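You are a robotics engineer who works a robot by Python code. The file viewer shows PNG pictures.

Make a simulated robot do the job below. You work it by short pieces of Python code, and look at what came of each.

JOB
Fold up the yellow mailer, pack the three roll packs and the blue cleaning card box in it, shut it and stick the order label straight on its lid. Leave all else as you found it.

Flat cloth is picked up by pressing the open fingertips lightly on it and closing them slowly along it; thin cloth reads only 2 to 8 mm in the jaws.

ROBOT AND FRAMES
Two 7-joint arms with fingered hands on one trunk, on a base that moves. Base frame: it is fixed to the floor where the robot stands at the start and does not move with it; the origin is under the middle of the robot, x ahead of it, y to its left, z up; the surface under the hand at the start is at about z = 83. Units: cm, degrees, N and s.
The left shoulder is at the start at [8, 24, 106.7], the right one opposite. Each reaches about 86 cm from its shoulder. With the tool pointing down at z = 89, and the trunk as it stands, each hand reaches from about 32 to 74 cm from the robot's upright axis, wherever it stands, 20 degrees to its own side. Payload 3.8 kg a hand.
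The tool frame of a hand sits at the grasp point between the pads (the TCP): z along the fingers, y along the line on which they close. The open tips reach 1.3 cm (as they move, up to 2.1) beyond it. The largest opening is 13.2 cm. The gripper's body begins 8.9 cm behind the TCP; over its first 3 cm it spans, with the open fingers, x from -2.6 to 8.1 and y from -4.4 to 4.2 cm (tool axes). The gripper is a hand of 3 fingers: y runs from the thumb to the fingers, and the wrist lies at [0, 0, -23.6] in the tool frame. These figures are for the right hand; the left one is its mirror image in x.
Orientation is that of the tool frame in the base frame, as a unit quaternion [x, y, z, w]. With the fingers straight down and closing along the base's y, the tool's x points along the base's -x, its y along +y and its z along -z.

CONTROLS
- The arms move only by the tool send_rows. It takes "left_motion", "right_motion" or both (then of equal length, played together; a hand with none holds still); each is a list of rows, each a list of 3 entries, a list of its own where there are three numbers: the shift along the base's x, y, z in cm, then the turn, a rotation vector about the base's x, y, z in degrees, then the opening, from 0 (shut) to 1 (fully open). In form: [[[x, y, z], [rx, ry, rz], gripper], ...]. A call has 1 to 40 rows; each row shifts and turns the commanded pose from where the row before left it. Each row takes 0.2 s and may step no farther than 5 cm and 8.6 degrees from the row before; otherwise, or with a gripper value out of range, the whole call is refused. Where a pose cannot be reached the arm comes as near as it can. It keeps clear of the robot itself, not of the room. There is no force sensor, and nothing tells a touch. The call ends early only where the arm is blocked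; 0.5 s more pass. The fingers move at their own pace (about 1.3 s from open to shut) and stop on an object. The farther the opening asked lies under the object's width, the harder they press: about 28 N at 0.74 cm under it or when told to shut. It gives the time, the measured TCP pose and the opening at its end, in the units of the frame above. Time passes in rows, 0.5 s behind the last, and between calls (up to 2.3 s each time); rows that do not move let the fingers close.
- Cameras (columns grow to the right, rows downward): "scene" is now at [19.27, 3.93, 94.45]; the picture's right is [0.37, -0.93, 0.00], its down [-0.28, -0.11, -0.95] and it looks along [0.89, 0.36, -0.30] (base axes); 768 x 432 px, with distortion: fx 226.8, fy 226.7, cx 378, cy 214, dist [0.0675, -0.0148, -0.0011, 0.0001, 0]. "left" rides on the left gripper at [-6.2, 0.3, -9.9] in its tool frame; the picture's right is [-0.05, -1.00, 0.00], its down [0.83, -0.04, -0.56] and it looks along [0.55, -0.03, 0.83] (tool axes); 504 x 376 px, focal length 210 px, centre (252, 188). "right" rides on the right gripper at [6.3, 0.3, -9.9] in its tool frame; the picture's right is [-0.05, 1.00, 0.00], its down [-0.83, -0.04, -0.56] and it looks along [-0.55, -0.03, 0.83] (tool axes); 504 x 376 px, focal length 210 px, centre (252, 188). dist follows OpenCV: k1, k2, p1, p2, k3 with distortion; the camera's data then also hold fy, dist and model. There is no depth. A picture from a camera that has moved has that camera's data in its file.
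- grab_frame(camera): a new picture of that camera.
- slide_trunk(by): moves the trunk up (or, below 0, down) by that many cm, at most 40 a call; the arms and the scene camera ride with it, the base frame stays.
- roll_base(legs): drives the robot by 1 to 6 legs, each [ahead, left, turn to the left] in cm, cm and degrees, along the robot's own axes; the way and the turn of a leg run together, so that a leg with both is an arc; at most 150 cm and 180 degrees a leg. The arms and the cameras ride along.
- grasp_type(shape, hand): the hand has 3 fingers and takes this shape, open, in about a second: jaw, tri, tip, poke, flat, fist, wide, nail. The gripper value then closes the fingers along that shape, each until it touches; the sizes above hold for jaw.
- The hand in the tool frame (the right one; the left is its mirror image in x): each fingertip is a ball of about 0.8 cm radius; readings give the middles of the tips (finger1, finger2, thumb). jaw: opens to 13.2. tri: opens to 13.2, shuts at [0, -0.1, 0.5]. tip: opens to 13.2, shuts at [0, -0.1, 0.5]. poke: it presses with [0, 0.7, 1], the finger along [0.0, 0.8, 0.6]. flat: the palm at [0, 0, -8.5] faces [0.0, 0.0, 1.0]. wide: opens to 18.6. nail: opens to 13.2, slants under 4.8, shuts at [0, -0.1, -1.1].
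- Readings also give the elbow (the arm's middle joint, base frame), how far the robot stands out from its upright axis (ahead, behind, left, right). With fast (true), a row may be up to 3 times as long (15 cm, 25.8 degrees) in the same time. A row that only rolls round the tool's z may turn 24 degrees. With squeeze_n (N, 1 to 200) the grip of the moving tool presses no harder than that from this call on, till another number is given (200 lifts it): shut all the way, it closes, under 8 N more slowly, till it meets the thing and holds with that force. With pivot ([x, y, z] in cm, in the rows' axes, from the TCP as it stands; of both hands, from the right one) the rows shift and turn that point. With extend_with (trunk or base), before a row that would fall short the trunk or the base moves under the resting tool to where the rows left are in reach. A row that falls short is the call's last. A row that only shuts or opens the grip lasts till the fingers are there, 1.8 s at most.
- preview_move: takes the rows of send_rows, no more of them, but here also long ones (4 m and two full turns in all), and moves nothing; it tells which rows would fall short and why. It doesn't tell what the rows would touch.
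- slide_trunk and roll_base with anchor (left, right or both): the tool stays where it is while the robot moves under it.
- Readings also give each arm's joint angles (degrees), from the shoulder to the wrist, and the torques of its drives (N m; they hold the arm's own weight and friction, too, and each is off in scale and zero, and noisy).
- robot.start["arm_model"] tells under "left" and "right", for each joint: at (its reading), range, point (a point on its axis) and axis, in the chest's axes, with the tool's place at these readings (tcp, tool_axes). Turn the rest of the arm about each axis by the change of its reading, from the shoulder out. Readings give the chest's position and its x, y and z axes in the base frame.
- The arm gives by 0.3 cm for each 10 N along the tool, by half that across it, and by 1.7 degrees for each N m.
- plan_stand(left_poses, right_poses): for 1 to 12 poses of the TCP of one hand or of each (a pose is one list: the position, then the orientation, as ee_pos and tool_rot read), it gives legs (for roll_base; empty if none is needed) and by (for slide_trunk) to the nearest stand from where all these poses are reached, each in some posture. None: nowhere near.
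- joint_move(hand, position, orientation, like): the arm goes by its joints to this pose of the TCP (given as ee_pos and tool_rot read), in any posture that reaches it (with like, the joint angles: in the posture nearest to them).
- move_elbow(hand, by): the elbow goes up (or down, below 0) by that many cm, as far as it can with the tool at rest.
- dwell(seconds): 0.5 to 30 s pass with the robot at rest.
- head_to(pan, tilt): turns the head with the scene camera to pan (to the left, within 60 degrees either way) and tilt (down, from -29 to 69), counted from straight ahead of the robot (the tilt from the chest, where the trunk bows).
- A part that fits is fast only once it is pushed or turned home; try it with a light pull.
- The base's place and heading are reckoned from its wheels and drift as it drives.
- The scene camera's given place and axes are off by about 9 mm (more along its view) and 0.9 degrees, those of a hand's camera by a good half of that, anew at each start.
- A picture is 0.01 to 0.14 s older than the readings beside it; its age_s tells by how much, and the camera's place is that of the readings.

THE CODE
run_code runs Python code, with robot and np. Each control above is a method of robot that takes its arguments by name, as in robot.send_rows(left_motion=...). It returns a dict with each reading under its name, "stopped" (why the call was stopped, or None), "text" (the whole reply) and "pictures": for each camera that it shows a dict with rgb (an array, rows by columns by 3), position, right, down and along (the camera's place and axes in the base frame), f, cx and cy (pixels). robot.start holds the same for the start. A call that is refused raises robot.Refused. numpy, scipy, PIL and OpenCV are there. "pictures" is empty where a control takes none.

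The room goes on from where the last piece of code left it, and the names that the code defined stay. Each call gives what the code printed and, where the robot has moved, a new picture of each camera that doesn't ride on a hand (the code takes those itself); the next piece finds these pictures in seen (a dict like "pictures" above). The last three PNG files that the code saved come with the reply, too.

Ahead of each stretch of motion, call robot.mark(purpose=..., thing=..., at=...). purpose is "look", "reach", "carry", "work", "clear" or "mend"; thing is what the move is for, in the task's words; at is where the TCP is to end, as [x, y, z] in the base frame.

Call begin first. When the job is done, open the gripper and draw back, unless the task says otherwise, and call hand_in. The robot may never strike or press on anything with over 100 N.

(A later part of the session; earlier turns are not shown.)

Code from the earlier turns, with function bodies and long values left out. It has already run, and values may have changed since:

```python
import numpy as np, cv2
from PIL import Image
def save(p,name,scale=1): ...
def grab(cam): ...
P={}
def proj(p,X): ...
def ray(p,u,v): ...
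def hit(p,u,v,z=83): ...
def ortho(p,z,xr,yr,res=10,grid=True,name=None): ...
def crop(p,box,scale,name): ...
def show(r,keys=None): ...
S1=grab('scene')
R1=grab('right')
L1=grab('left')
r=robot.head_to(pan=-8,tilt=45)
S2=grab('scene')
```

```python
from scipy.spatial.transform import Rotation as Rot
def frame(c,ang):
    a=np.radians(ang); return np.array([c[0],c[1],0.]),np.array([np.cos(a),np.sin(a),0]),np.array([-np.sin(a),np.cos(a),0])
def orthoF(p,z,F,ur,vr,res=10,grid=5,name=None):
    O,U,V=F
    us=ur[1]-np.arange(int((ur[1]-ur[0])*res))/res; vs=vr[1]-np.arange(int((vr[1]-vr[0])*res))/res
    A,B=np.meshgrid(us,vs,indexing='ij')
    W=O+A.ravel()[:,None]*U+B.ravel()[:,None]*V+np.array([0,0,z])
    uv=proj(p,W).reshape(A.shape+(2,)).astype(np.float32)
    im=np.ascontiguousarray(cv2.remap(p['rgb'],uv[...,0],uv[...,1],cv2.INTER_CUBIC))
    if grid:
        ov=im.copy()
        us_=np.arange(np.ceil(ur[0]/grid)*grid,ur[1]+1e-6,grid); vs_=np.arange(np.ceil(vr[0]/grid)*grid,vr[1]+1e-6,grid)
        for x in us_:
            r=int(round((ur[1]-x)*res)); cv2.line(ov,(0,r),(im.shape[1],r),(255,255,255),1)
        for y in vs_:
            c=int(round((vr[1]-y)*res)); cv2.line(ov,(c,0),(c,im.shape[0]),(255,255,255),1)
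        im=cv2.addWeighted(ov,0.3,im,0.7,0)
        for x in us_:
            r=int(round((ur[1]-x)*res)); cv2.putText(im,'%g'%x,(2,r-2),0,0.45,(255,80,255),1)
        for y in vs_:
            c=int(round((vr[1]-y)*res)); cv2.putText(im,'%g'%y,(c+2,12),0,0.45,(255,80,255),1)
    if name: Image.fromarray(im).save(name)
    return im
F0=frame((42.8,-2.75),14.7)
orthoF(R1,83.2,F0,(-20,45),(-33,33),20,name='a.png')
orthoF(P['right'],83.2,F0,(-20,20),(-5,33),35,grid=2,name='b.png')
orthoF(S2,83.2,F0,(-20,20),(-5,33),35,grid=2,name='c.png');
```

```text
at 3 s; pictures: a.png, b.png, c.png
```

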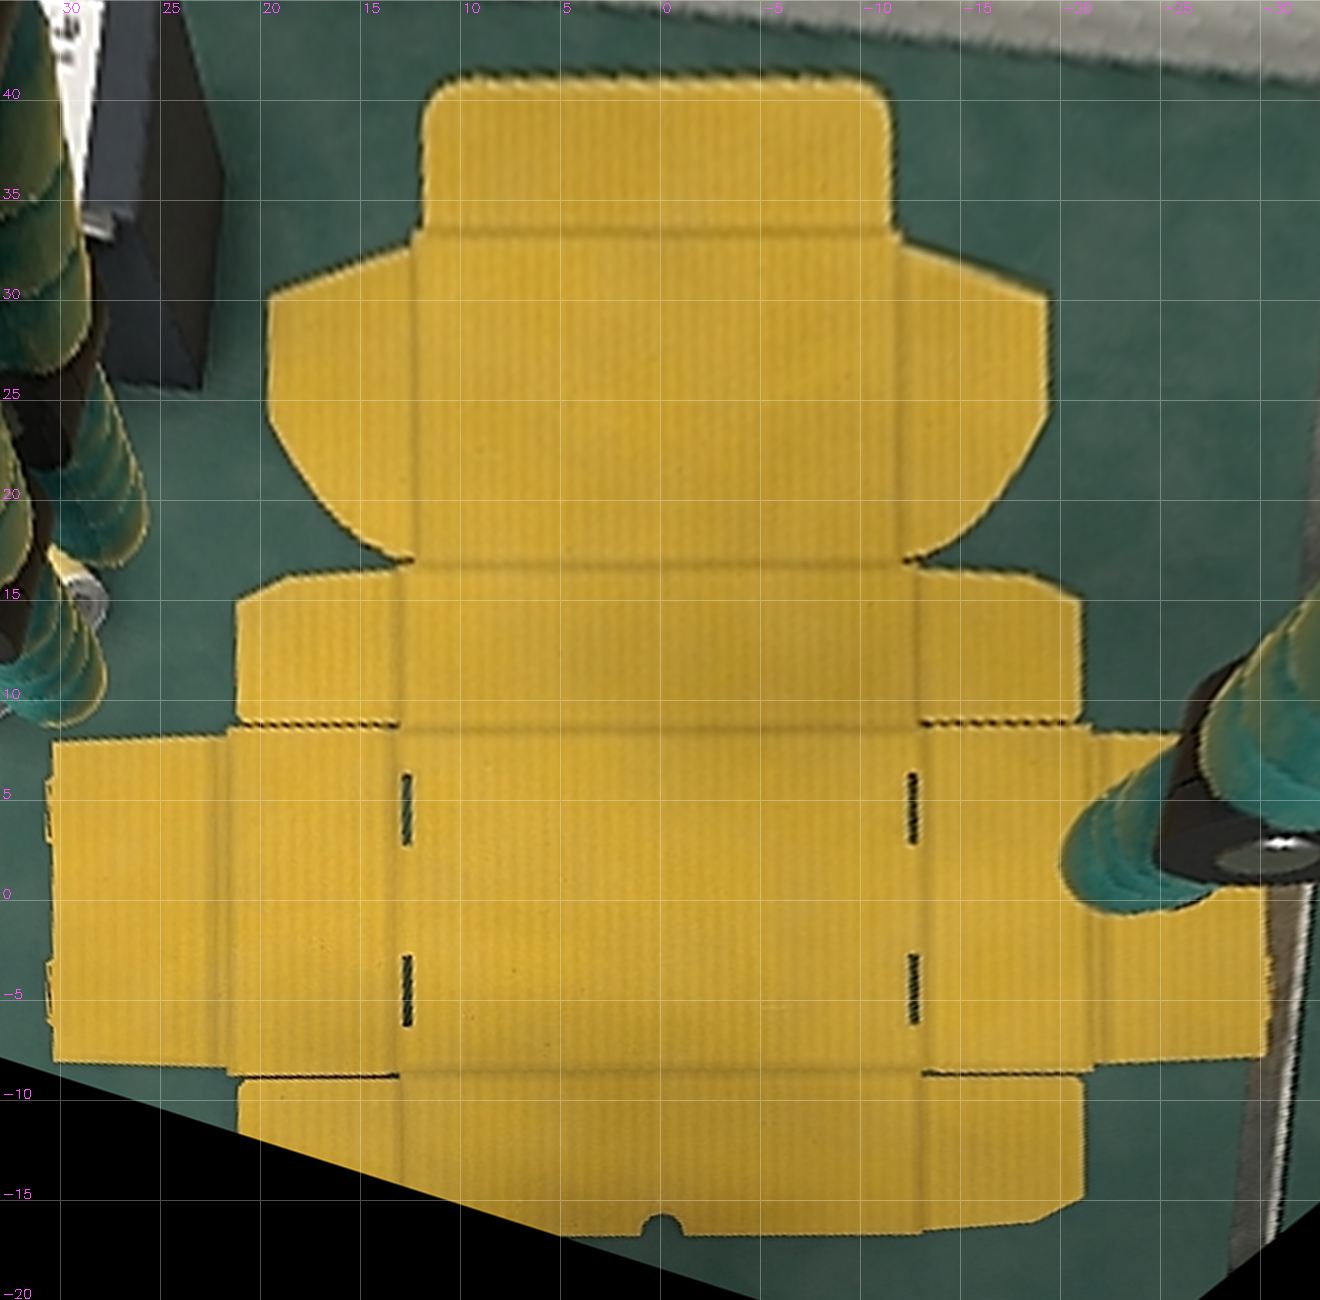

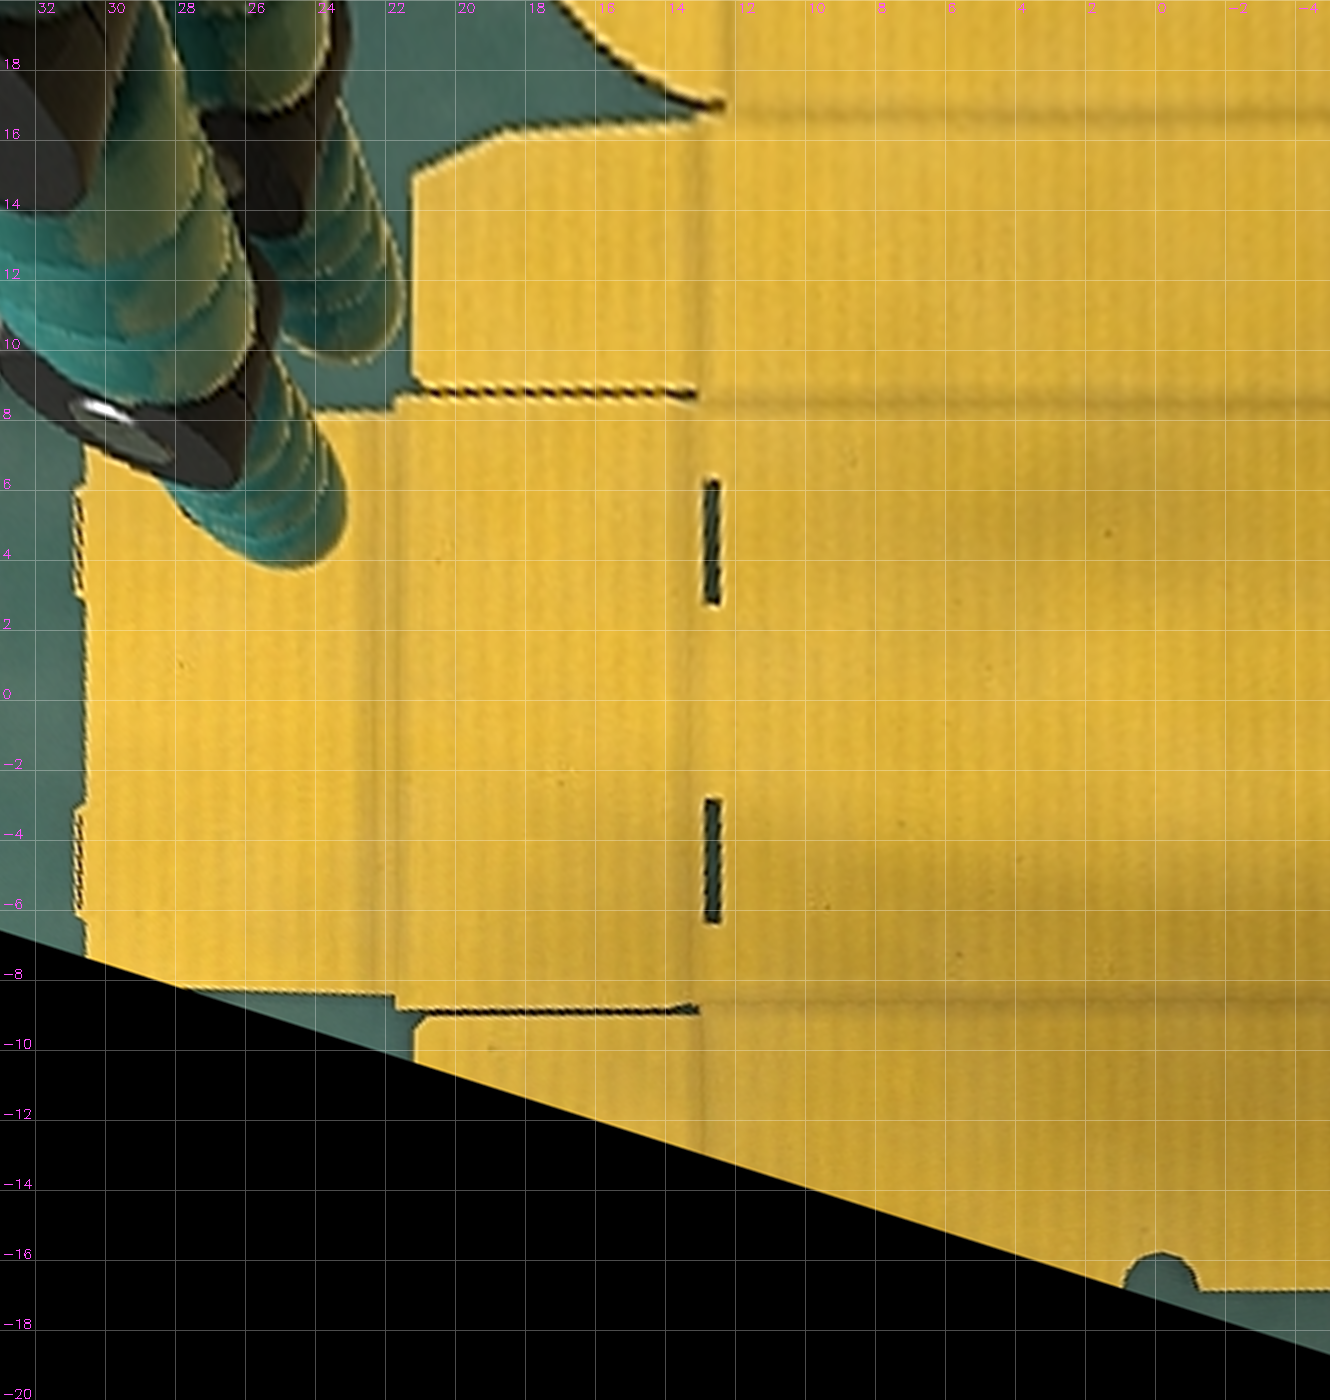

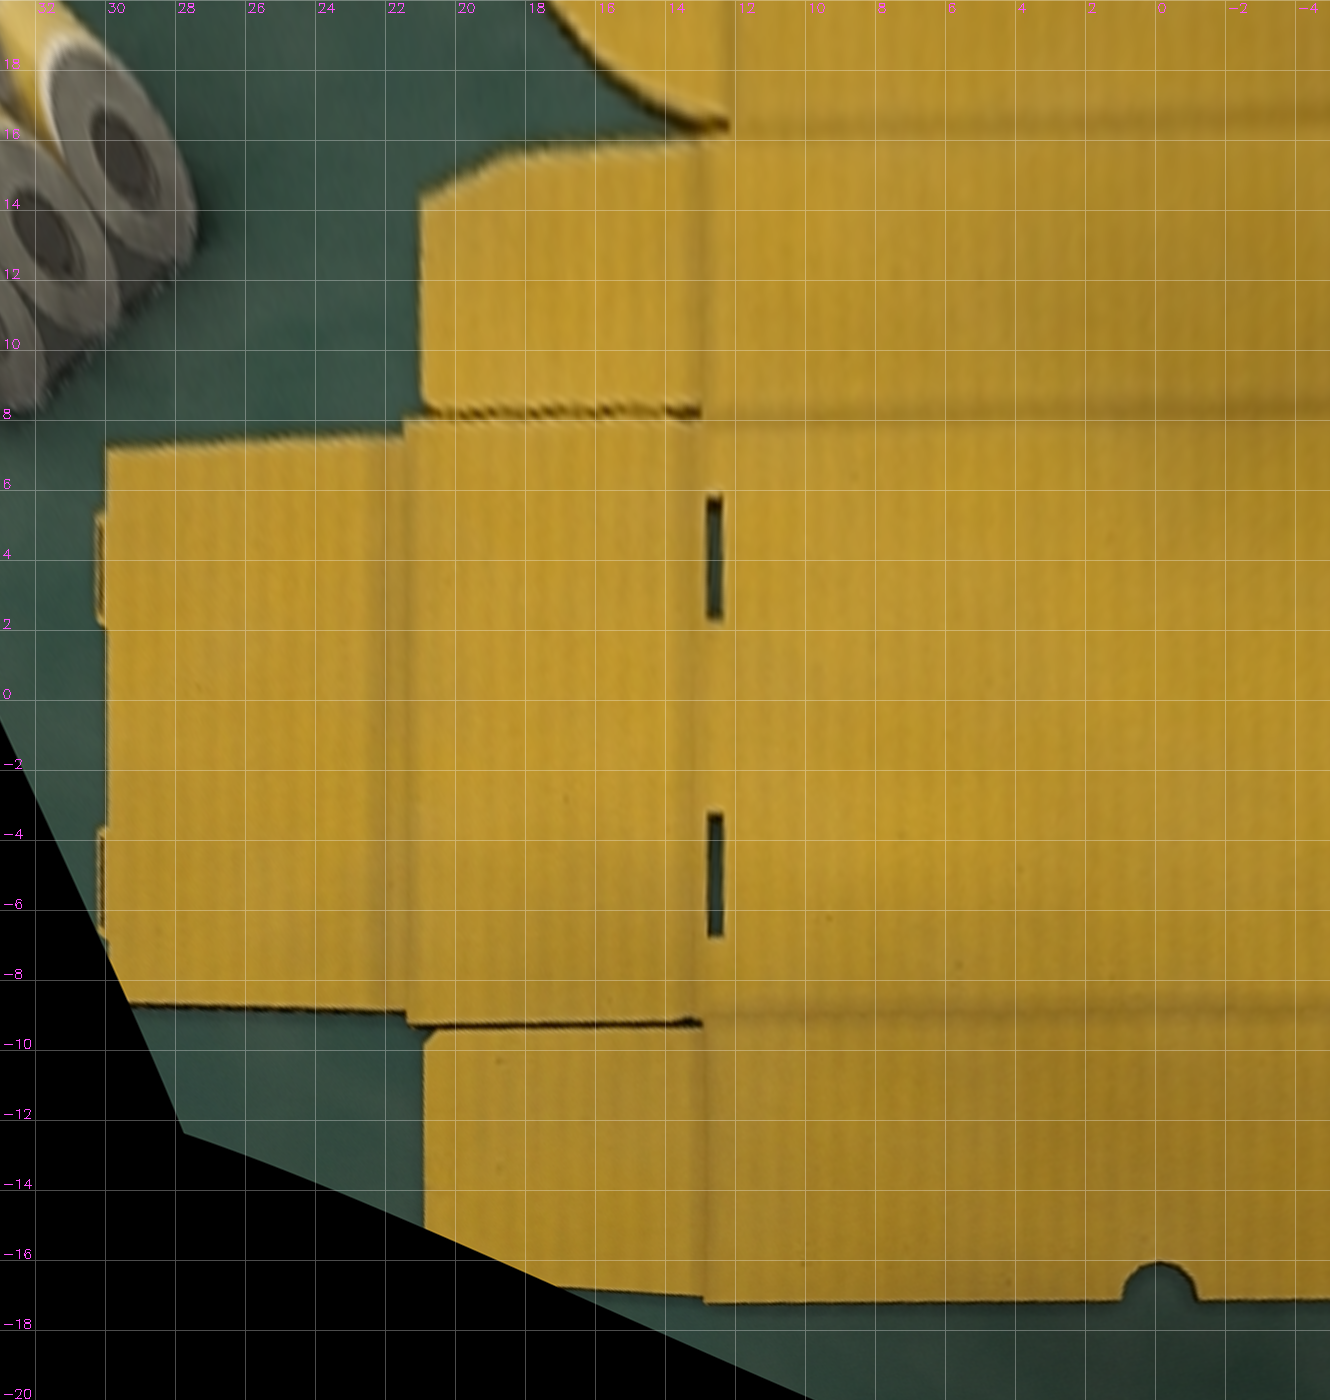

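```python
from scipy.optimize import least_squares
AM=robot.start['arm_model']
st=r
def chest(s=None):
    s=s or st
    return np.array(s['chest position']), np.array(s['chest axes']).T
def rodr(a,th):
    K=np.array([[0,-a[2],a[1]],[a[2],0,-a[0]],[-a[1],a[0],0]]); return np.eye(3)+np.sin(th)*K+(1-np.cos(th))*K@K
AMn={h:dict(at=np.array(AM[h]['at']),pt=np.array(AM[h]['point']),ax=np.array([np.array(a)/np.linalg.norm(a) for a in AM[h]['axis']]),rng=np.array(AM[h]['range']),tcp=np.array(AM[h]['tcp']),T=Rot.from_matrix(np.array(AM[h]['tool_axes']).T).as_matrix()) for h in AM}
def fk(h,q,ch=None):
    m=AMn[h]; cp,cR=ch or chest()
    R=cR.copy(); t=cp.copy(); pts=[];axs=[]
    for i in range(7):
        pts.append(R@m['pt'][i]+t); axs.append(R@m['ax'][i])
        Ri=rodr(m['ax'][i],np.radians(q[i]-m['at'][i])); ti=m['pt'][i]-Ri@m['pt'][i]
        t=R@ti+t; R=R@Ri
    return R@m['tcp']+t, R@m['T'], np.array(pts), np.array(axs)
for h in ['left','right']:
    p_,R_,pts,axs=fk(h,st[h+'_joint angles'])
    print(h,p_.round(2),st[h+'_ee_pos'],Rot.from_matrix(R_).as_quat().round(3)); print(pts.round(1))
def ik(h,p,R,q0,ch=None,it=60):
    m=AMn[h]; q=np.array(q0,float); lo=m['rng'][:,0]+3; hi=m['rng'][:,1]-3
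    for k in range(it):
        pp,RR,pts,axs=fk(h,q,ch)
        e=np.r_[p-pp,20*Rot.from_matrix(R@RR.T).as_rotvec()]
        if np.linalg.norm(e)<0.02: break
        J=np.vstack([np.cross(axs,pp-pts).T,20*axs.T])
        W=np.ones(7)
        for _ in range(3):
            Jw=J*W
            dq=W*(Jw.T@np.linalg.solve(Jw@Jw.T+1.0*np.eye(6),e))
            bad=((q+np.degrees(dq)>hi)&(dq>0)&(q>=hi-0.01))|((q+np.degrees(dq)<lo)&(dq<0)&(q<=lo+0.01))
            if not bad.any(): break
            W[bad]=0
        dq=np.degrees(dq); s=np.abs(dq).max()
        if s>15: dq*=15/s
        q=np.clip(q+dq,lo,hi)
    return q,np.linalg.norm(e)
import inspect
print([a for a in dir(robot) if not a.startswith('_')])
for n in ['send_rows','preview_move','grasp_type','joint_move','plan_stand','move_elbow','mark']:
    try: print(n,inspect.signature(getattr(robot,n)),(getattr(robot,n).__doc__ or '')[:300])
    except Exception as e: print(n,e)
```

```text
left [ 34.09  46.4  119.52] [34.1, 46.22, 119.64] [ 0.     1.    -0.002 -0.   ]
[[  1.   17.4 117.4]
 [  1.4  24.3 117.4]
 [  1.7  32.2 123. ]
 [  5.1  50.  136.7]
 [ 14.5  50.5 140. ]
 [ 34.1  46.5 143.2]
 [ 34.1  46.5 137.7]]
right [ 37.02   3.57 110.21] [36.98, 3.6, 110.37] [ 0.     1.    -0.    -0.001]
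[[  1.  -17.3 117.4]
 [  3.3 -23.5 119.4]
 [ 12.9 -24.5 120.1]
 [ 35.5 -24.2 122.9]
 [ 38.  -15.3 126.7]
 [ 37.1   3.6 133.8]
 [ 37.1   3.6 128.3]]
['Refused', 'start']
send_rows (**given) 
preview_move (**given) 
grasp_type (**given) 
joint_move (**given) 
plan_stand (**given) 
move_elbow (**given) 
mark (**given) 
at 3 s; pictures: none, as the robot has not moved
```

```python
def upd(r,verbose=True):
    global st
    st=r
    if verbose:
        print('t',r['t'],'stopped:',r['stopped'])
        for h in ['left','right']:
            print(' ',h,r[h+'_ee_pos'],r[h+'_tool_rot'],'w',r[h+'_grip_width'],'q',r[h+'_joint angles'])
        extra=[l for l in r['text'].split('\n') if not l.startswith(('t:','left_','right_','trunk travel','robot x','stands out','chest ','head pan'))]
        if extra: print('  >>',extra)
    return r
robot.mark(purpose='reach',thing='the front wall of the yellow mailer',at=[28,-14,84])
upd(robot.grasp_type(shape='nail',hand='right'))
print(st['right_fingertips'])
upd(robot.send_rows(right_motion=[[[0,0,0],[0,0,0],0.25]]))
print(st['text'])
upd(robot.head_to(pan=5,tilt=15),False)
S3=grab('scene'); R3=grab('right')
save(S3,'a.png',2); save(R3,'b.png',2)
```

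```text
t 4.0 stopped: None
  left [34.1, 46.22, 119.66] [0.0, 1.0, -0.003, 0.0] w 13.19 q [12.6, 126.0, 9.8, 92.6, -53.0, 99.1, -78.4]
  right [36.97, 3.6, 110.39] [0.0, 1.0, 0.001, 0.0] w 13.19 q [101.5, 27.1, -51.9, 96.8, 97.5, -110.8, 3.0]
[[1.21, 7.4, 0.48], [-1.27, 7.37, 0.49], [-0.01, -7.44, 0.44]]
t 6.4 stopped: None
  left [34.1, 46.22, 119.68] [0.0, 1.0, -0.003, 0.0] w 13.19 q [12.6, 126.0, 9.8, 92.6, -53.0, 99.1, -78.4]
  right [36.97, 3.6, 110.41] [0.0, 1.0, 0.001, 0.0] w 3.28 q [101.5, 27.1, -51.9, 96.9, 97.5, -110.9, 3.0]
  >> ["right joints allow a turn about the tool's z of: [170.0, -170.0]"]
t: 6.4
left_ee_pos: [34.1, 46.22, 119.68]
left_tool_rot: [0.0, 1.0, -0.003, 0.0]
left_grip_width: 13.19
left_shape: jaw
left_fingertips: [[-1.22, 7.38, 0.58], [1.17, 7.41, 0.57], [-0.04, -7.52, 0.46]]
left_joint angles: [12.6, 126.0, 9.8, 92.6, -53.0, 99.1, -78.4]
left_joint torques: [5.84, 10.7, 6.28, -3.66, -0.05, -0.05, 0.2]
left_elbow: [5.25, 49.94, 136.8]
right_ee_pos: [36.97, 3.6, 110.41]
right_tool_rot: [0.0, 1.0, 0.001, 0.0]
right_grip_width: 3.28
right_shape: nail
right_fingertips: [[1.13, 2.36, -1.17], [-1.16, 2.42, -1.14], [-0.02, -2.74, -1.22]]
right_joint angles: [101.5, 27.1, -51.9, 96.9, 97.5, -110.9, 3.0]
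right_joint torques: [15.69, 4.76, 6.27, 0.84, -0.08, -0.09, 0.11]
right_elbow: [35.45, -24.5, 122.94]
right joints allow a turn about the tool's z of: [170.0, -170.0]
trunk travel left (down, up): [-47.5, 0.7]
robot x, y, heading: [0.1, 0.01, -0.1]
stands out: [43.2, 28.0, 57.2, 31.7]
chest position: [-0.98, 0.06, 117.72]
chest axes: [[0.9868, 0.0, -0.1622], [0.0, 1.0, 0.0], [0.1622, 0.0, 0.9868]]
head pan, tilt: [-8.0, 45.0]
at 8 s; pictures: scene, a.png, b.png
```

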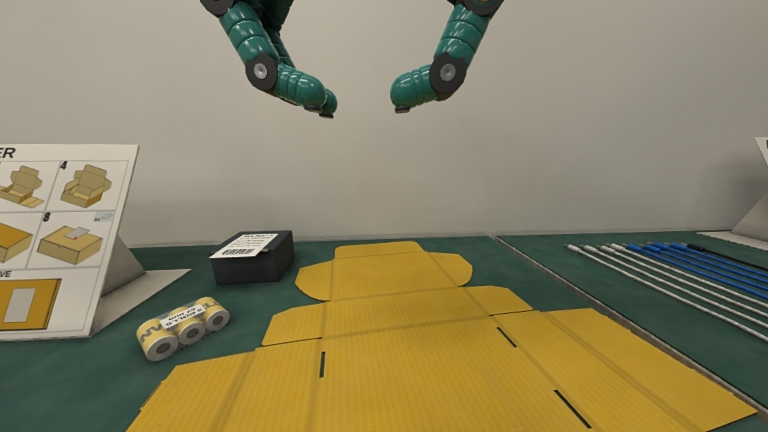

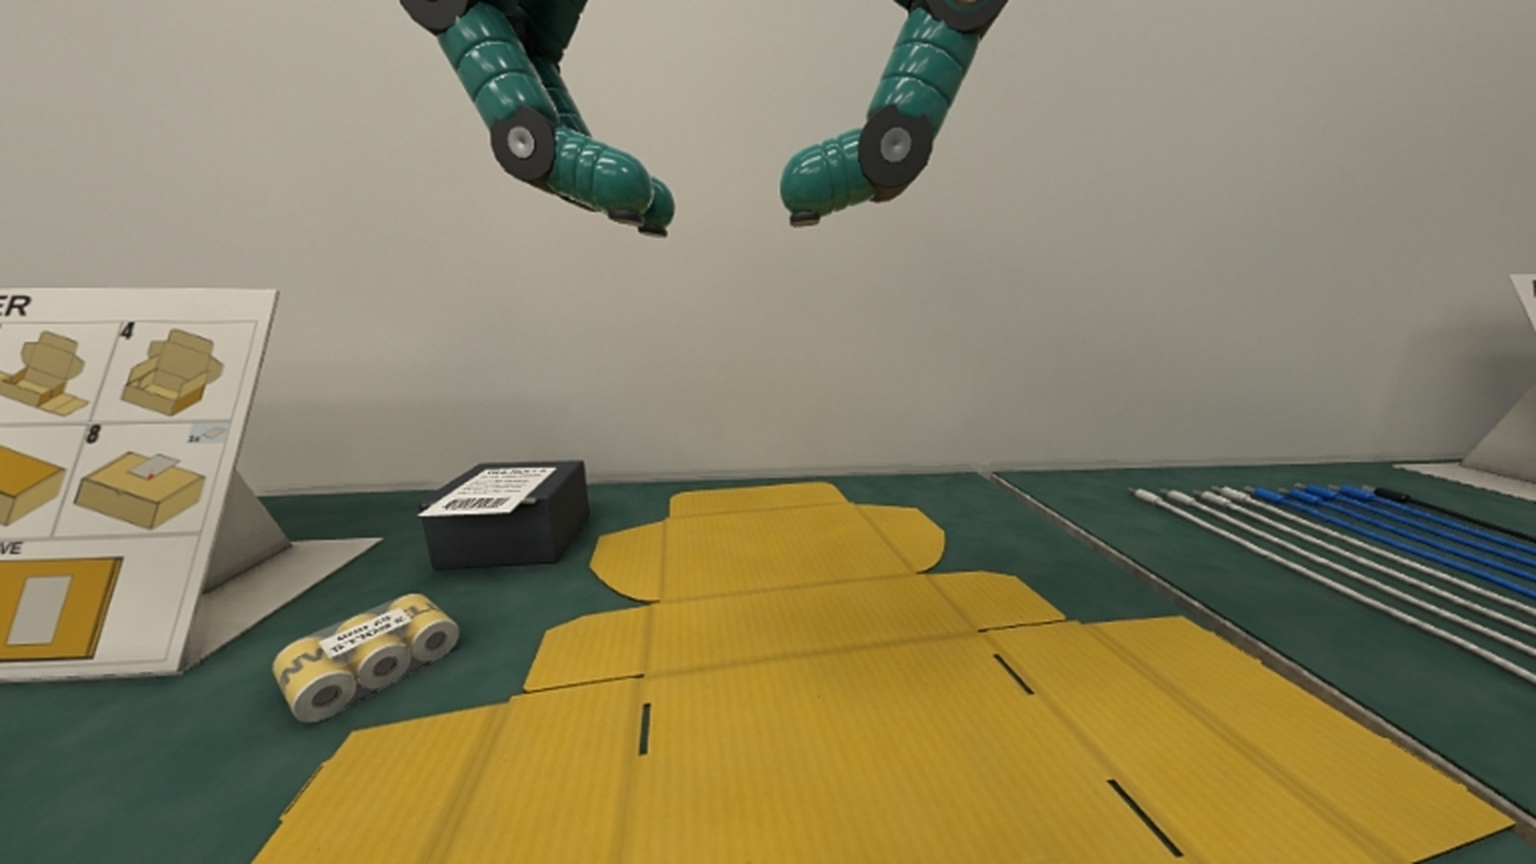

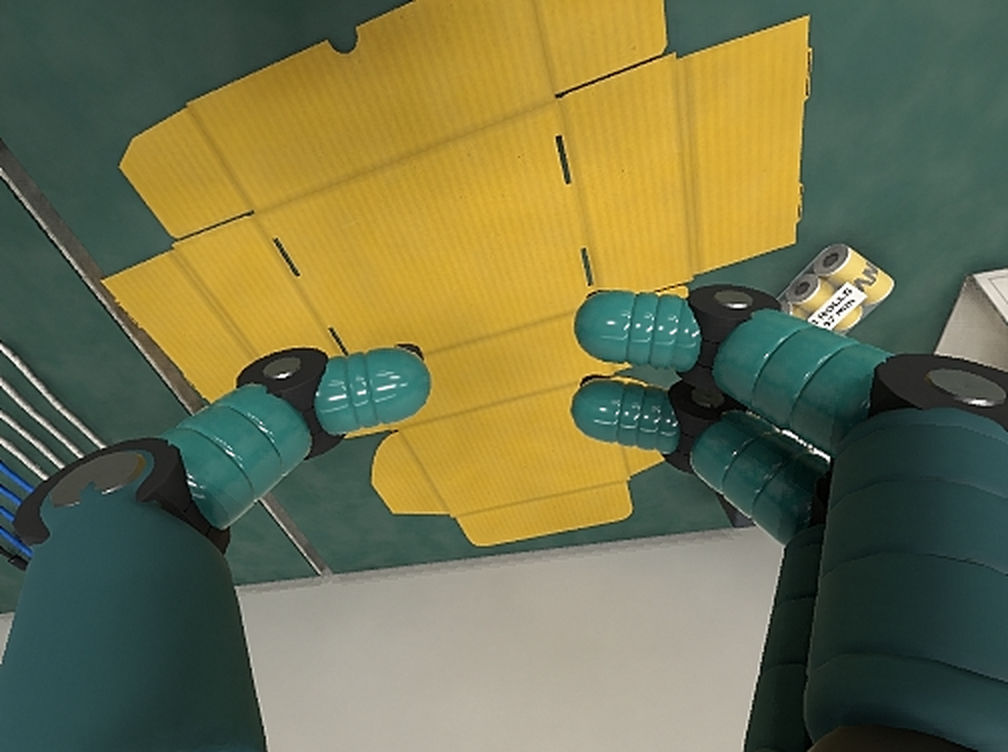

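```python
def pose(h,s=None):
    s=s or st
    return np.array(s[h+'_ee_pos'],float), Rot.from_quat(s[h+'_tool_rot']).as_matrix()
def planeview(p,O,A,B,ar,br,res=40,grid=1,name=None):
    # A: picture's right, B: picture's down
    as_=ar[0]+np.arange(int((ar[1]-ar[0])*res))/res; bs=br[0]+np.arange(int((br[1]-br[0])*res))/res
    Bm,Am=np.meshgrid(bs,as_,indexing='ij')
    W=O+Am.ravel()[:,None]*A+Bm.ravel()[:,None]*B
    uv=proj(p,W).reshape(Am.shape+(2,)).astype(np.float32)
    im=np.ascontiguousarray(cv2.remap(p['rgb'],uv[...,0],uv[...,1],cv2.INTER_CUBIC))
    if grid:
        ov=im.copy()
        aa=np.arange(np.ceil(ar[0]/grid)*grid,ar[1],grid); bb=np.arange(np.ceil(br[0]/grid)*grid,br[1],grid)
        for a in aa: c=int(round((a-ar[0])*res)); cv2.line(ov,(c,0),(c,im.shape[0]),(255,255,255),1)
        for b in bb: r_=int(round((b-br[0])*res)); cv2.line(ov,(0,r_),(im.shape[1],r_),(255,255,255),1)
        im=cv2.addWeighted(ov,0.3,im,0.7,0)
        for a in aa: c=int(round((a-ar[0])*res)); cv2.putText(im,'%g'%a,(c+2,12),0,0.45,(255,80,255),1)
        for b in bb: r_=int(round((b-br[0])*res)); cv2.putText(im,'%g'%b,(2,r_-2),0,0.45,(255,80,255),1)
    if name: Image.fromarray(im).save(name)
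    return im
p_,R_=pose('right')
planeview(S3,p_,-R_[:,1],R_[:,2],(-10,10),(-8,2),70,name='a.png')
planeview(S3,p_+1.15*R_[:,0],-R_[:,1],R_[:,2],(-10,0),(-8,2),100,name='b.png')
planeview(R3,p_,R_[:,1],-R_[:,2],(-10,10),(-2,12),60,name='c.png');
```

```text
at 8 s; pictures: a.png, b.png, c.png
```

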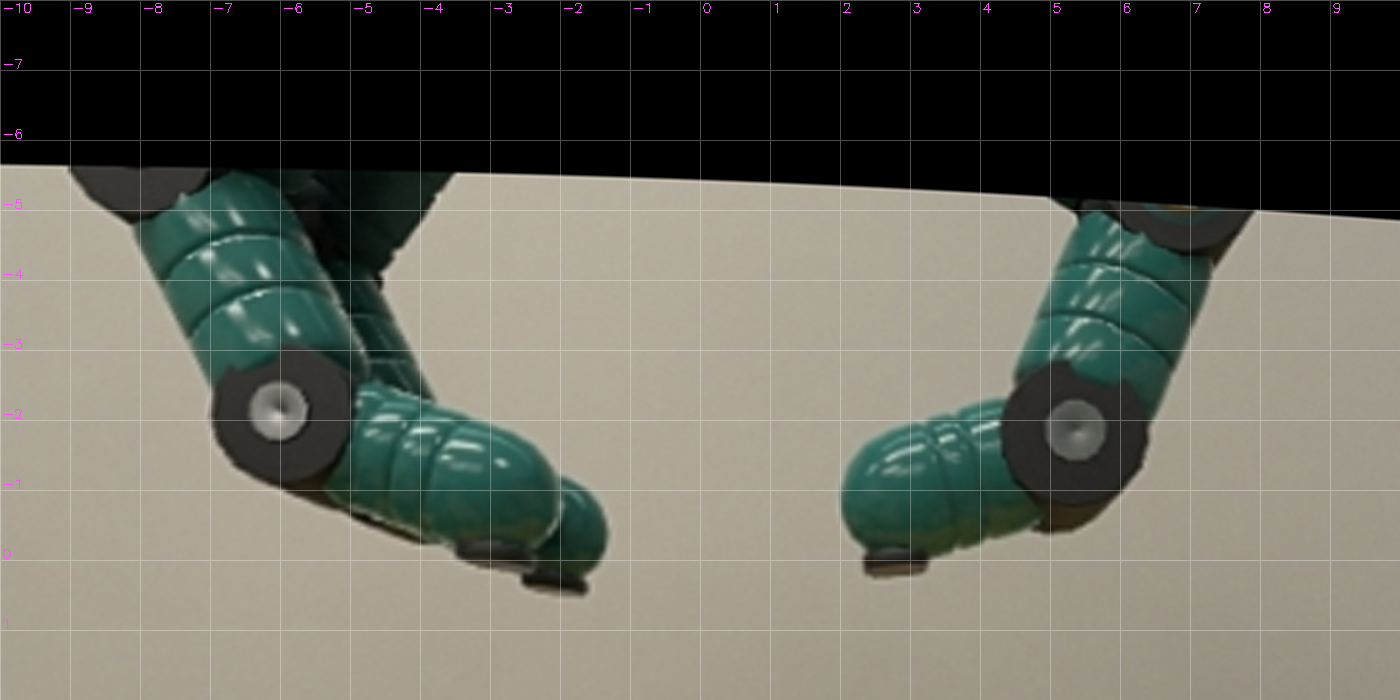

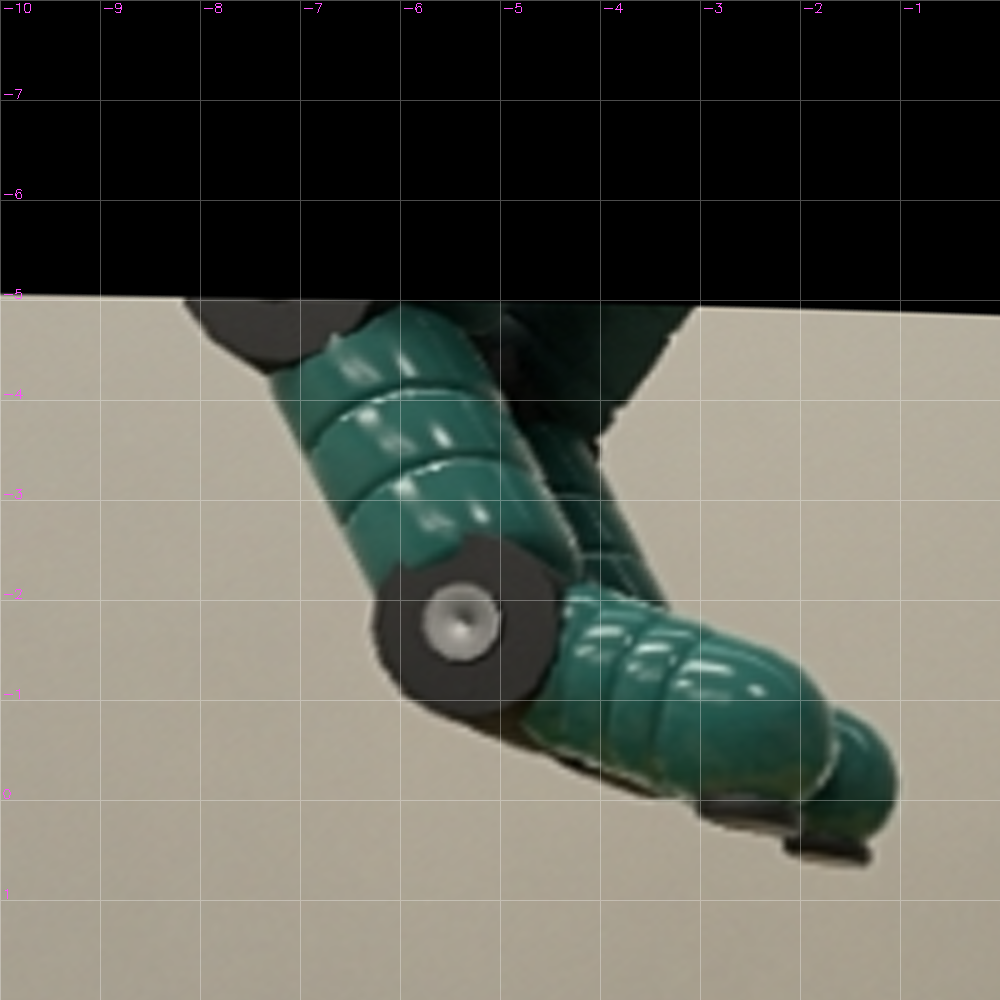

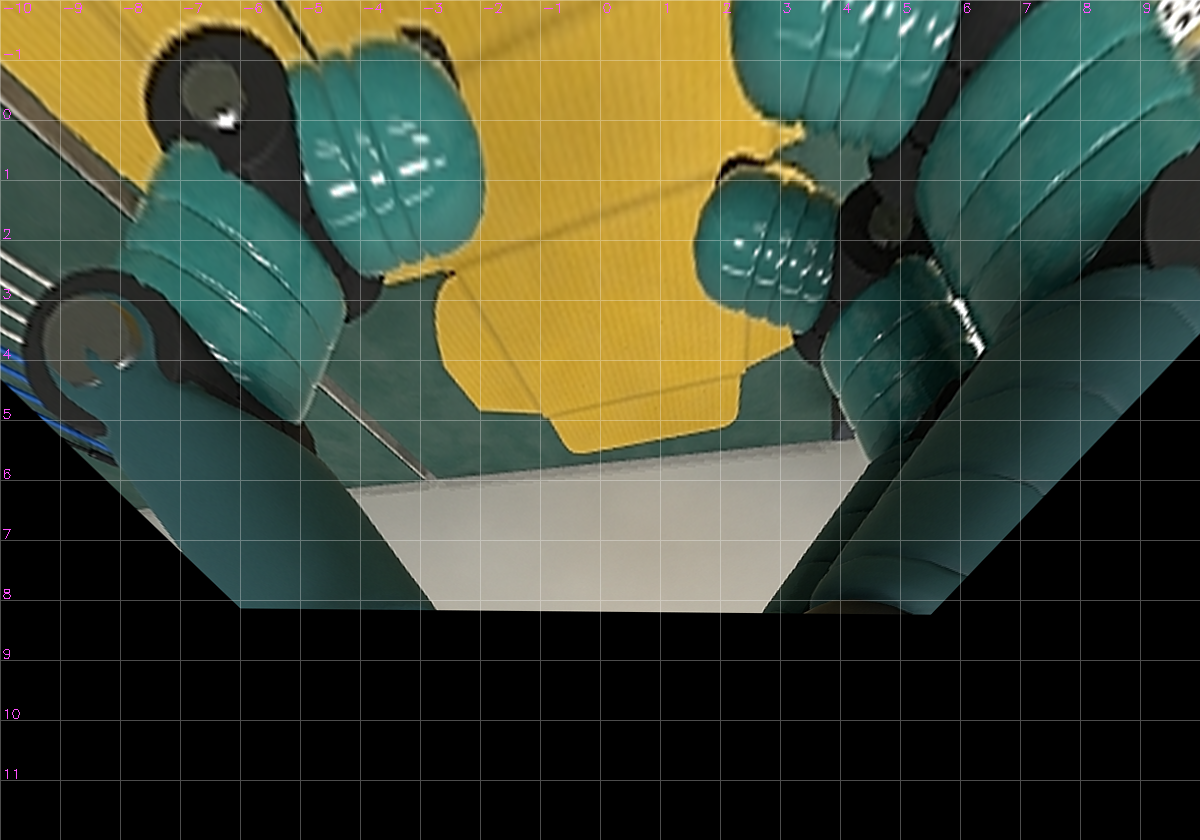

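```python
feat={'s1':(4.55,12.65),'s2':(-4.55,12.65),'s3':(4.55,-12.65),'s4':(-4.55,-12.65),'notch':(-16.2,0),
'c1':(8.75,13.2),'c2':(-8.75,13.2),'c3':(8.75,-13.2),'c4':(-8.75,-13.2),
'd1':(8.7,21.4),'d2':(-8.7,21.4),'d3':(8.7,-21.4),'d4':(-8.7,-21.4),
'e1':(8,30.3),'e2':(-8,30.3),'e4':(-8,-30.3),'f1':(15,21.1),'f3':(15,-21.1),'f4':(-15,-21.1),'g1':(30.2,19.5),'g3':(30.2,-19.5),'h1':(40.3,11.3),'h3':(40.3,-11.3)}
views={'S0':('scene',P['scene']),'S1':('scene',S1),'S2':('scene',S2),'S3':('scene',S3),'R0':('right',P['right']),'R1':('right',R1),'R3':('right',R3),'L0':('left',P['left']),'L1':('left',L1)}
def W(u,v,z,F=None):
    O,U,V=F or F0
    return O+u*U+v*V+np.array([0,0,z])
def yel(im):
    im=im.astype(np.float32); return im[...,0]-im[...,2]*0.5
obs=[]
res=20
for fn,(u,v) in feat.items():
    refv=R1
    hs=2.4
    T=orthoF(refv,83.2,F0,(u-hs,u+hs),(v-hs,v+hs),res,grid=0)
    if (T.sum(-1)==0).any(): continue
    T=cv2.GaussianBlur(yel(T),(0,0),2)
    for vn,(cam,p) in views.items():
        m=1.8
        I=orthoF(p,83.2,F0,(u-hs-m,u+hs+m),(v-hs-m,v+hs+m),res,grid=0)
        if (I.sum(-1)==0).mean()>0.15: continue
        c=cv2.matchTemplate(cv2.GaussianBlur(yel(I),(0,0),2),T,cv2.TM_CCOEFF_NORMED)
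        _,mx,_,loc=cv2.minMaxLoc(c)
        if mx<0.85: continue
        uu=u+m-loc[1]/res; vv=v+m-loc[0]/res
        obs.append((fn,vn,proj(p,W(uu,vv,83.2))[0],mx,(round(uu-u,2),round(vv-v,2))))
for vn in views: print(vn,[(o[0],o[4]) for o in obs if o[1]==vn])
def corr(p,x):
    B=np.array([p['right'],p['down'],p['along']]).T
    B2=B@Rot.from_rotvec(np.radians(x[3:6])).as_matrix()
    q=dict(p); q['position']=p['position']+B@x[:3]; q['right'],q['down'],q['along']=B2.T
    return q
fns=sorted({o[0] for o in obs})
def unpack(x):
    return {'scene':x[0:6],'right':x[6:12],'left':x[12:18]},x[18],x[19:].reshape(-1,2)
def resid(x):
    C,z,pts=unpack(x); out=[]
    cp={vn:corr(p,C[cam]) for vn,(cam,p) in views.items()}
    for fn,vn,px,_,_ in obs:
        a=pts[fns.index(fn)]
        out+=list((proj(cp[vn],W(a[0],a[1],z))[0]-px)/0.6)
    out+=list(C['scene'][:3]/0.55)+list(C['scene'][3:]/0.55)+list(C['right'][:3]/0.3)+list(C['right'][3:]/0.3)+list(C['left'][:3]/0.3)+list(C['left'][3:]/0.3)+[(z-83.2)/0.5]
    return np.array(out)
x0=np.r_[np.zeros(18),83.2,np.array([feat[f] for f in fns]).ravel()]
sol=least_squares(resid,x0,loss='soft_l1')
C,z,pts=unpack(sol.x)
print({k:v.round(2) for k,v in C.items()},z,np.sqrt(np.mean(sol.fun**2)))
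print({f:(a-np.array(feat[f])).round(2).tolist() for f,a in zip(fns,pts)})
cov=np.linalg.inv(sol.jac.T@sol.jac); print(np.sqrt(np.diag(cov))[:21].round(2))
```

```text
S0 [('s1', (-1.35, -1.0)), ('s3', (-0.85, -0.55)), ('c1', (-1.4, -1.05)), ('c2', (-0.85, -0.9)), ('c3', (-0.85, -0.65)), ('d1', (-1.6, -1.4)), ('d3', (-0.5, -0.75)), ('e1', (-1.7, -1.75)), ('f1', (-1.6, -1.4)), ('f3', (-0.45, -1.05)), ('g1', (-1.45, -1.3)), ('g3', (0.1, -1.45)), ('h1', (-0.85, -1.2)), ('h3', (-0.15, -1.3))]
S1 [('s1', (-0.95, -1.1)), ('s3', (-0.75, -0.7)), ('c1', (-0.95, -1.15)), ('c3', (-0.8, -0.75)), ('d1', (-1.0, -1.4)), ('d3', (-0.7, -0.8)), ('e1', (-1.05, -1.75)), ('f1', (-1.1, -1.4)), ('f3', (-0.65, -0.85)), ('g1', (-1.15, -1.4)), ('g3', (-0.45, -1.15)), ('h1', (-0.95, -1.35)), ('h3', (-0.65, -1.2))]
S2 [('s1', (-0.5, -0.1)), ('s3', (-0.05, -0.25)), ('s4', (-0.2, -0.25)), ('c1', (-0.5, -0.1)), ('c2', (-0.45, -0.05)), ('c3', (0.0, -0.3)), ('c4', (-0.25, -0.2)), ('d1', (-0.65, -0.2)), ('d3', (0.15, -0.5)), ('d4', (-0.2, -0.45)), ('e1', (-0.75, -0.45)), ('f1', (-0.55, -0.2)), ('f3', (0.25, -0.55)), ('f4', (-0.3, -0.45)), ('g1', (-0.55, -0.15)), ('g3', (0.6, -0.55)), ('h1', (-0.2, -0.15)), ('h3', (0.5, -0.3))]
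S3 [('s1', (-1.2, -0.8)), ('s3', (-1.05, -0.15)), ('c1', (-1.35, -0.85)), ('c3', (-1.1, -0.2)), ('d1', (-1.4, -1.2)), ('d3', (-1.05, -0.15)), ('e1', (-1.4, -1.65)), ('f1', (-1.55, -1.2)), ('f3', (-1.05, -0.25)), ('g1', (-1.75, -1.2)), ('g3', (-1.05, -0.4)), ('h1', (-1.8, -0.95)), ('h3', (-1.35, -0.5))]
R0 [('s1', (-0.05, 0.0)), ('s3', (-0.05, 0.0)), ('c1', (0.0, 0.05)), ('c2', (-0.05, 0.0)), ('c3', (-0.1, 0.0)), ('c4', (-0.1, -0.05)), ('d1', (0.05, 0.0)), ('d4', (-0.1, 0.0)), ('e1', (-1.25, 0.4)), ('f1', (0.05, 0.05)), ('f3', (-0.1, 0.05)), ('g1', (0.1, 0.0)), ('g3', (-0.15, 0.05)), ('h1', (0.0, -0.05)), ('h3', (-0.15, 0.05))]
R1 [('s1', (0.0, 0.0)), ('s3', (0.0, 0.0)), ('s4', (0.0, 0.0)), ('c1', (0.0, 0.0)), ('c2', (0.0, 0.0)), ('c3', (0.0, 0.0)), ('c4', (0.0, 0.0)), ('d1', (0.0, 0.0)), ('d3', (0.0, 0.0)), ('d4', (0.0, 0.0)), ('e1', (0.0, 0.0)), ('f1', (0.0, 0.0)), ('f3', (0.0, 0.0)), ('f4', (0.0, 0.0)), ('g1', (0.0, 0.0)), ('g3', (0.0, 0.0)), ('h1', (0.0, 0.0)), ('h3', (0.0, 0.0))]
R3 [('s1', (-0.05, -0.05)), ('s4', (0.0, -0.05)), ('c2', (-0.05, -0.05)), ('c4', (0.0, -0.05)), ('d4', (0.05, -0.1)), ('e1', (-0.05, -0.05)), ('f4', (0.0, -0.1)), ('g3', (0.05, 0.0)), ('h1', (0.0, -0.05)), ('h3', (-0.05, 0.0))]
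L0 [('c2', (0.25, -1.1))]
L1 [('s1', (0.15, -1.75)), ('c2', (0.15, -1.6)), ('e1', (0.1, -1.75))]
{'scene': array([-0.16, -0.78,  1.27, -0.37, -0.07,  0.72]), 'right': array([-0.08,  0.44,  1.06,  0.01, -0.28,  0.42]), 'left': array([-0.35, -0.33, -0.08, -0.03, -0.51, -0.36])} 83.08068090231029 1.3135970551870966
{'c1': [0.56, -0.59], 'c2': [0.85, -0.43], 'c3': [0.32, -0.15], 'c4': [0.62, -0.02], 'd1': [0.64, -0.73], 'd3': [0.32, -0.01], 'd4': [0.56, 0.1], 'e1': [0.71, -0.86], 'f1': [0.58, -0.77], 'f3': [0.21, -0.07], 'f4': [0.67, 0.1], 'g1': [0.37, -0.88], 'g3': [0.04, -0.24], 'h1': [0.13, -0.86], 'h3': [-0.14, -0.44], 's1': [0.62, -0.57], 's3': [0.4, -0.12], 's4': [0.6, -0.1]}
[0.11 0.11 0.07 0.09 0.14 0.06 0.15 0.12 0.11 0.15 0.15 0.11 0.36 0.32
 0.28 0.25 0.34 0.38 0.14 0.12 0.15]
at 8 s; pictures: none, as the robot has not moved
```

```python
def sphere_outline(p,c,rad,n=40):
    d=c-p['position']; L=np.linalg.norm(d); d/=L
    a=np.cross(d,[0.3,0.5,0.81]); a/=np.linalg.norm(a); b=np.cross(d,a)
    t=np.linspace(0,2*np.pi,n)
    rr=rad*np.sqrt(1-(rad/L)**2); cc=c-d*rad*rad/L
    return proj(p,cc+rr*(np.cos(t)[:,None]*a+np.sin(t)[:,None]*b))
def zoomdraw(p,box,sc,polys,name=None):
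    im=np.array(Image.fromarray(p['rgb']).crop(box).resize((int((box[2]-box[0])*sc),int((box[3]-box[1])*sc)),Image.BICUBIC))
    for poly,col in polys:
        q=((np.array(poly)+0.5-np.array(box[:2]))*sc-0.5)
        q=np.clip(q,-2e4,2e4)
        cv2.polylines(im,[(q*8).astype(np.int32)],False,col,1,cv2.LINE_AA,3)
    if name: Image.fromarray(im).save(name)
    return im
p_,R_=pose('right')
tips=[p_+R_@np.array(t) for t in st['right_fingertips']]
zoomdraw(R3,(140,120,380,250),6,[(sphere_outline(R3,t,0.8),(255,0,0)) for t in tips]+[(sphere_outline(corr(R3,C['right']),t,0.8),(0,0,255)) for t in tips],'a.png')
zoomdraw(S3,(230,30,480,140),6,[(sphere_outline(S3,t,0.8),(255,0,0)) for t in tips]+[(sphere_outline(corr(S3,C['scene']),t,0.8),(0,0,255)) for t in tips],'b.png')
p_,R_=pose('left')
tips=[p_+R_@np.array(t) for t in st['left_fingertips']]
L3=grab('left')
zoomdraw(L3,(60,120,440,250),4,[(sphere_outline(L3,t,0.8),(255,0,0)) for t in tips]+[(sphere_outline(corr(L3,C['left']),t,0.8),(0,0,255)) for t in tips],'c.png');
```

```text
at 8 s; pictures: a.png, b.png, c.png
```

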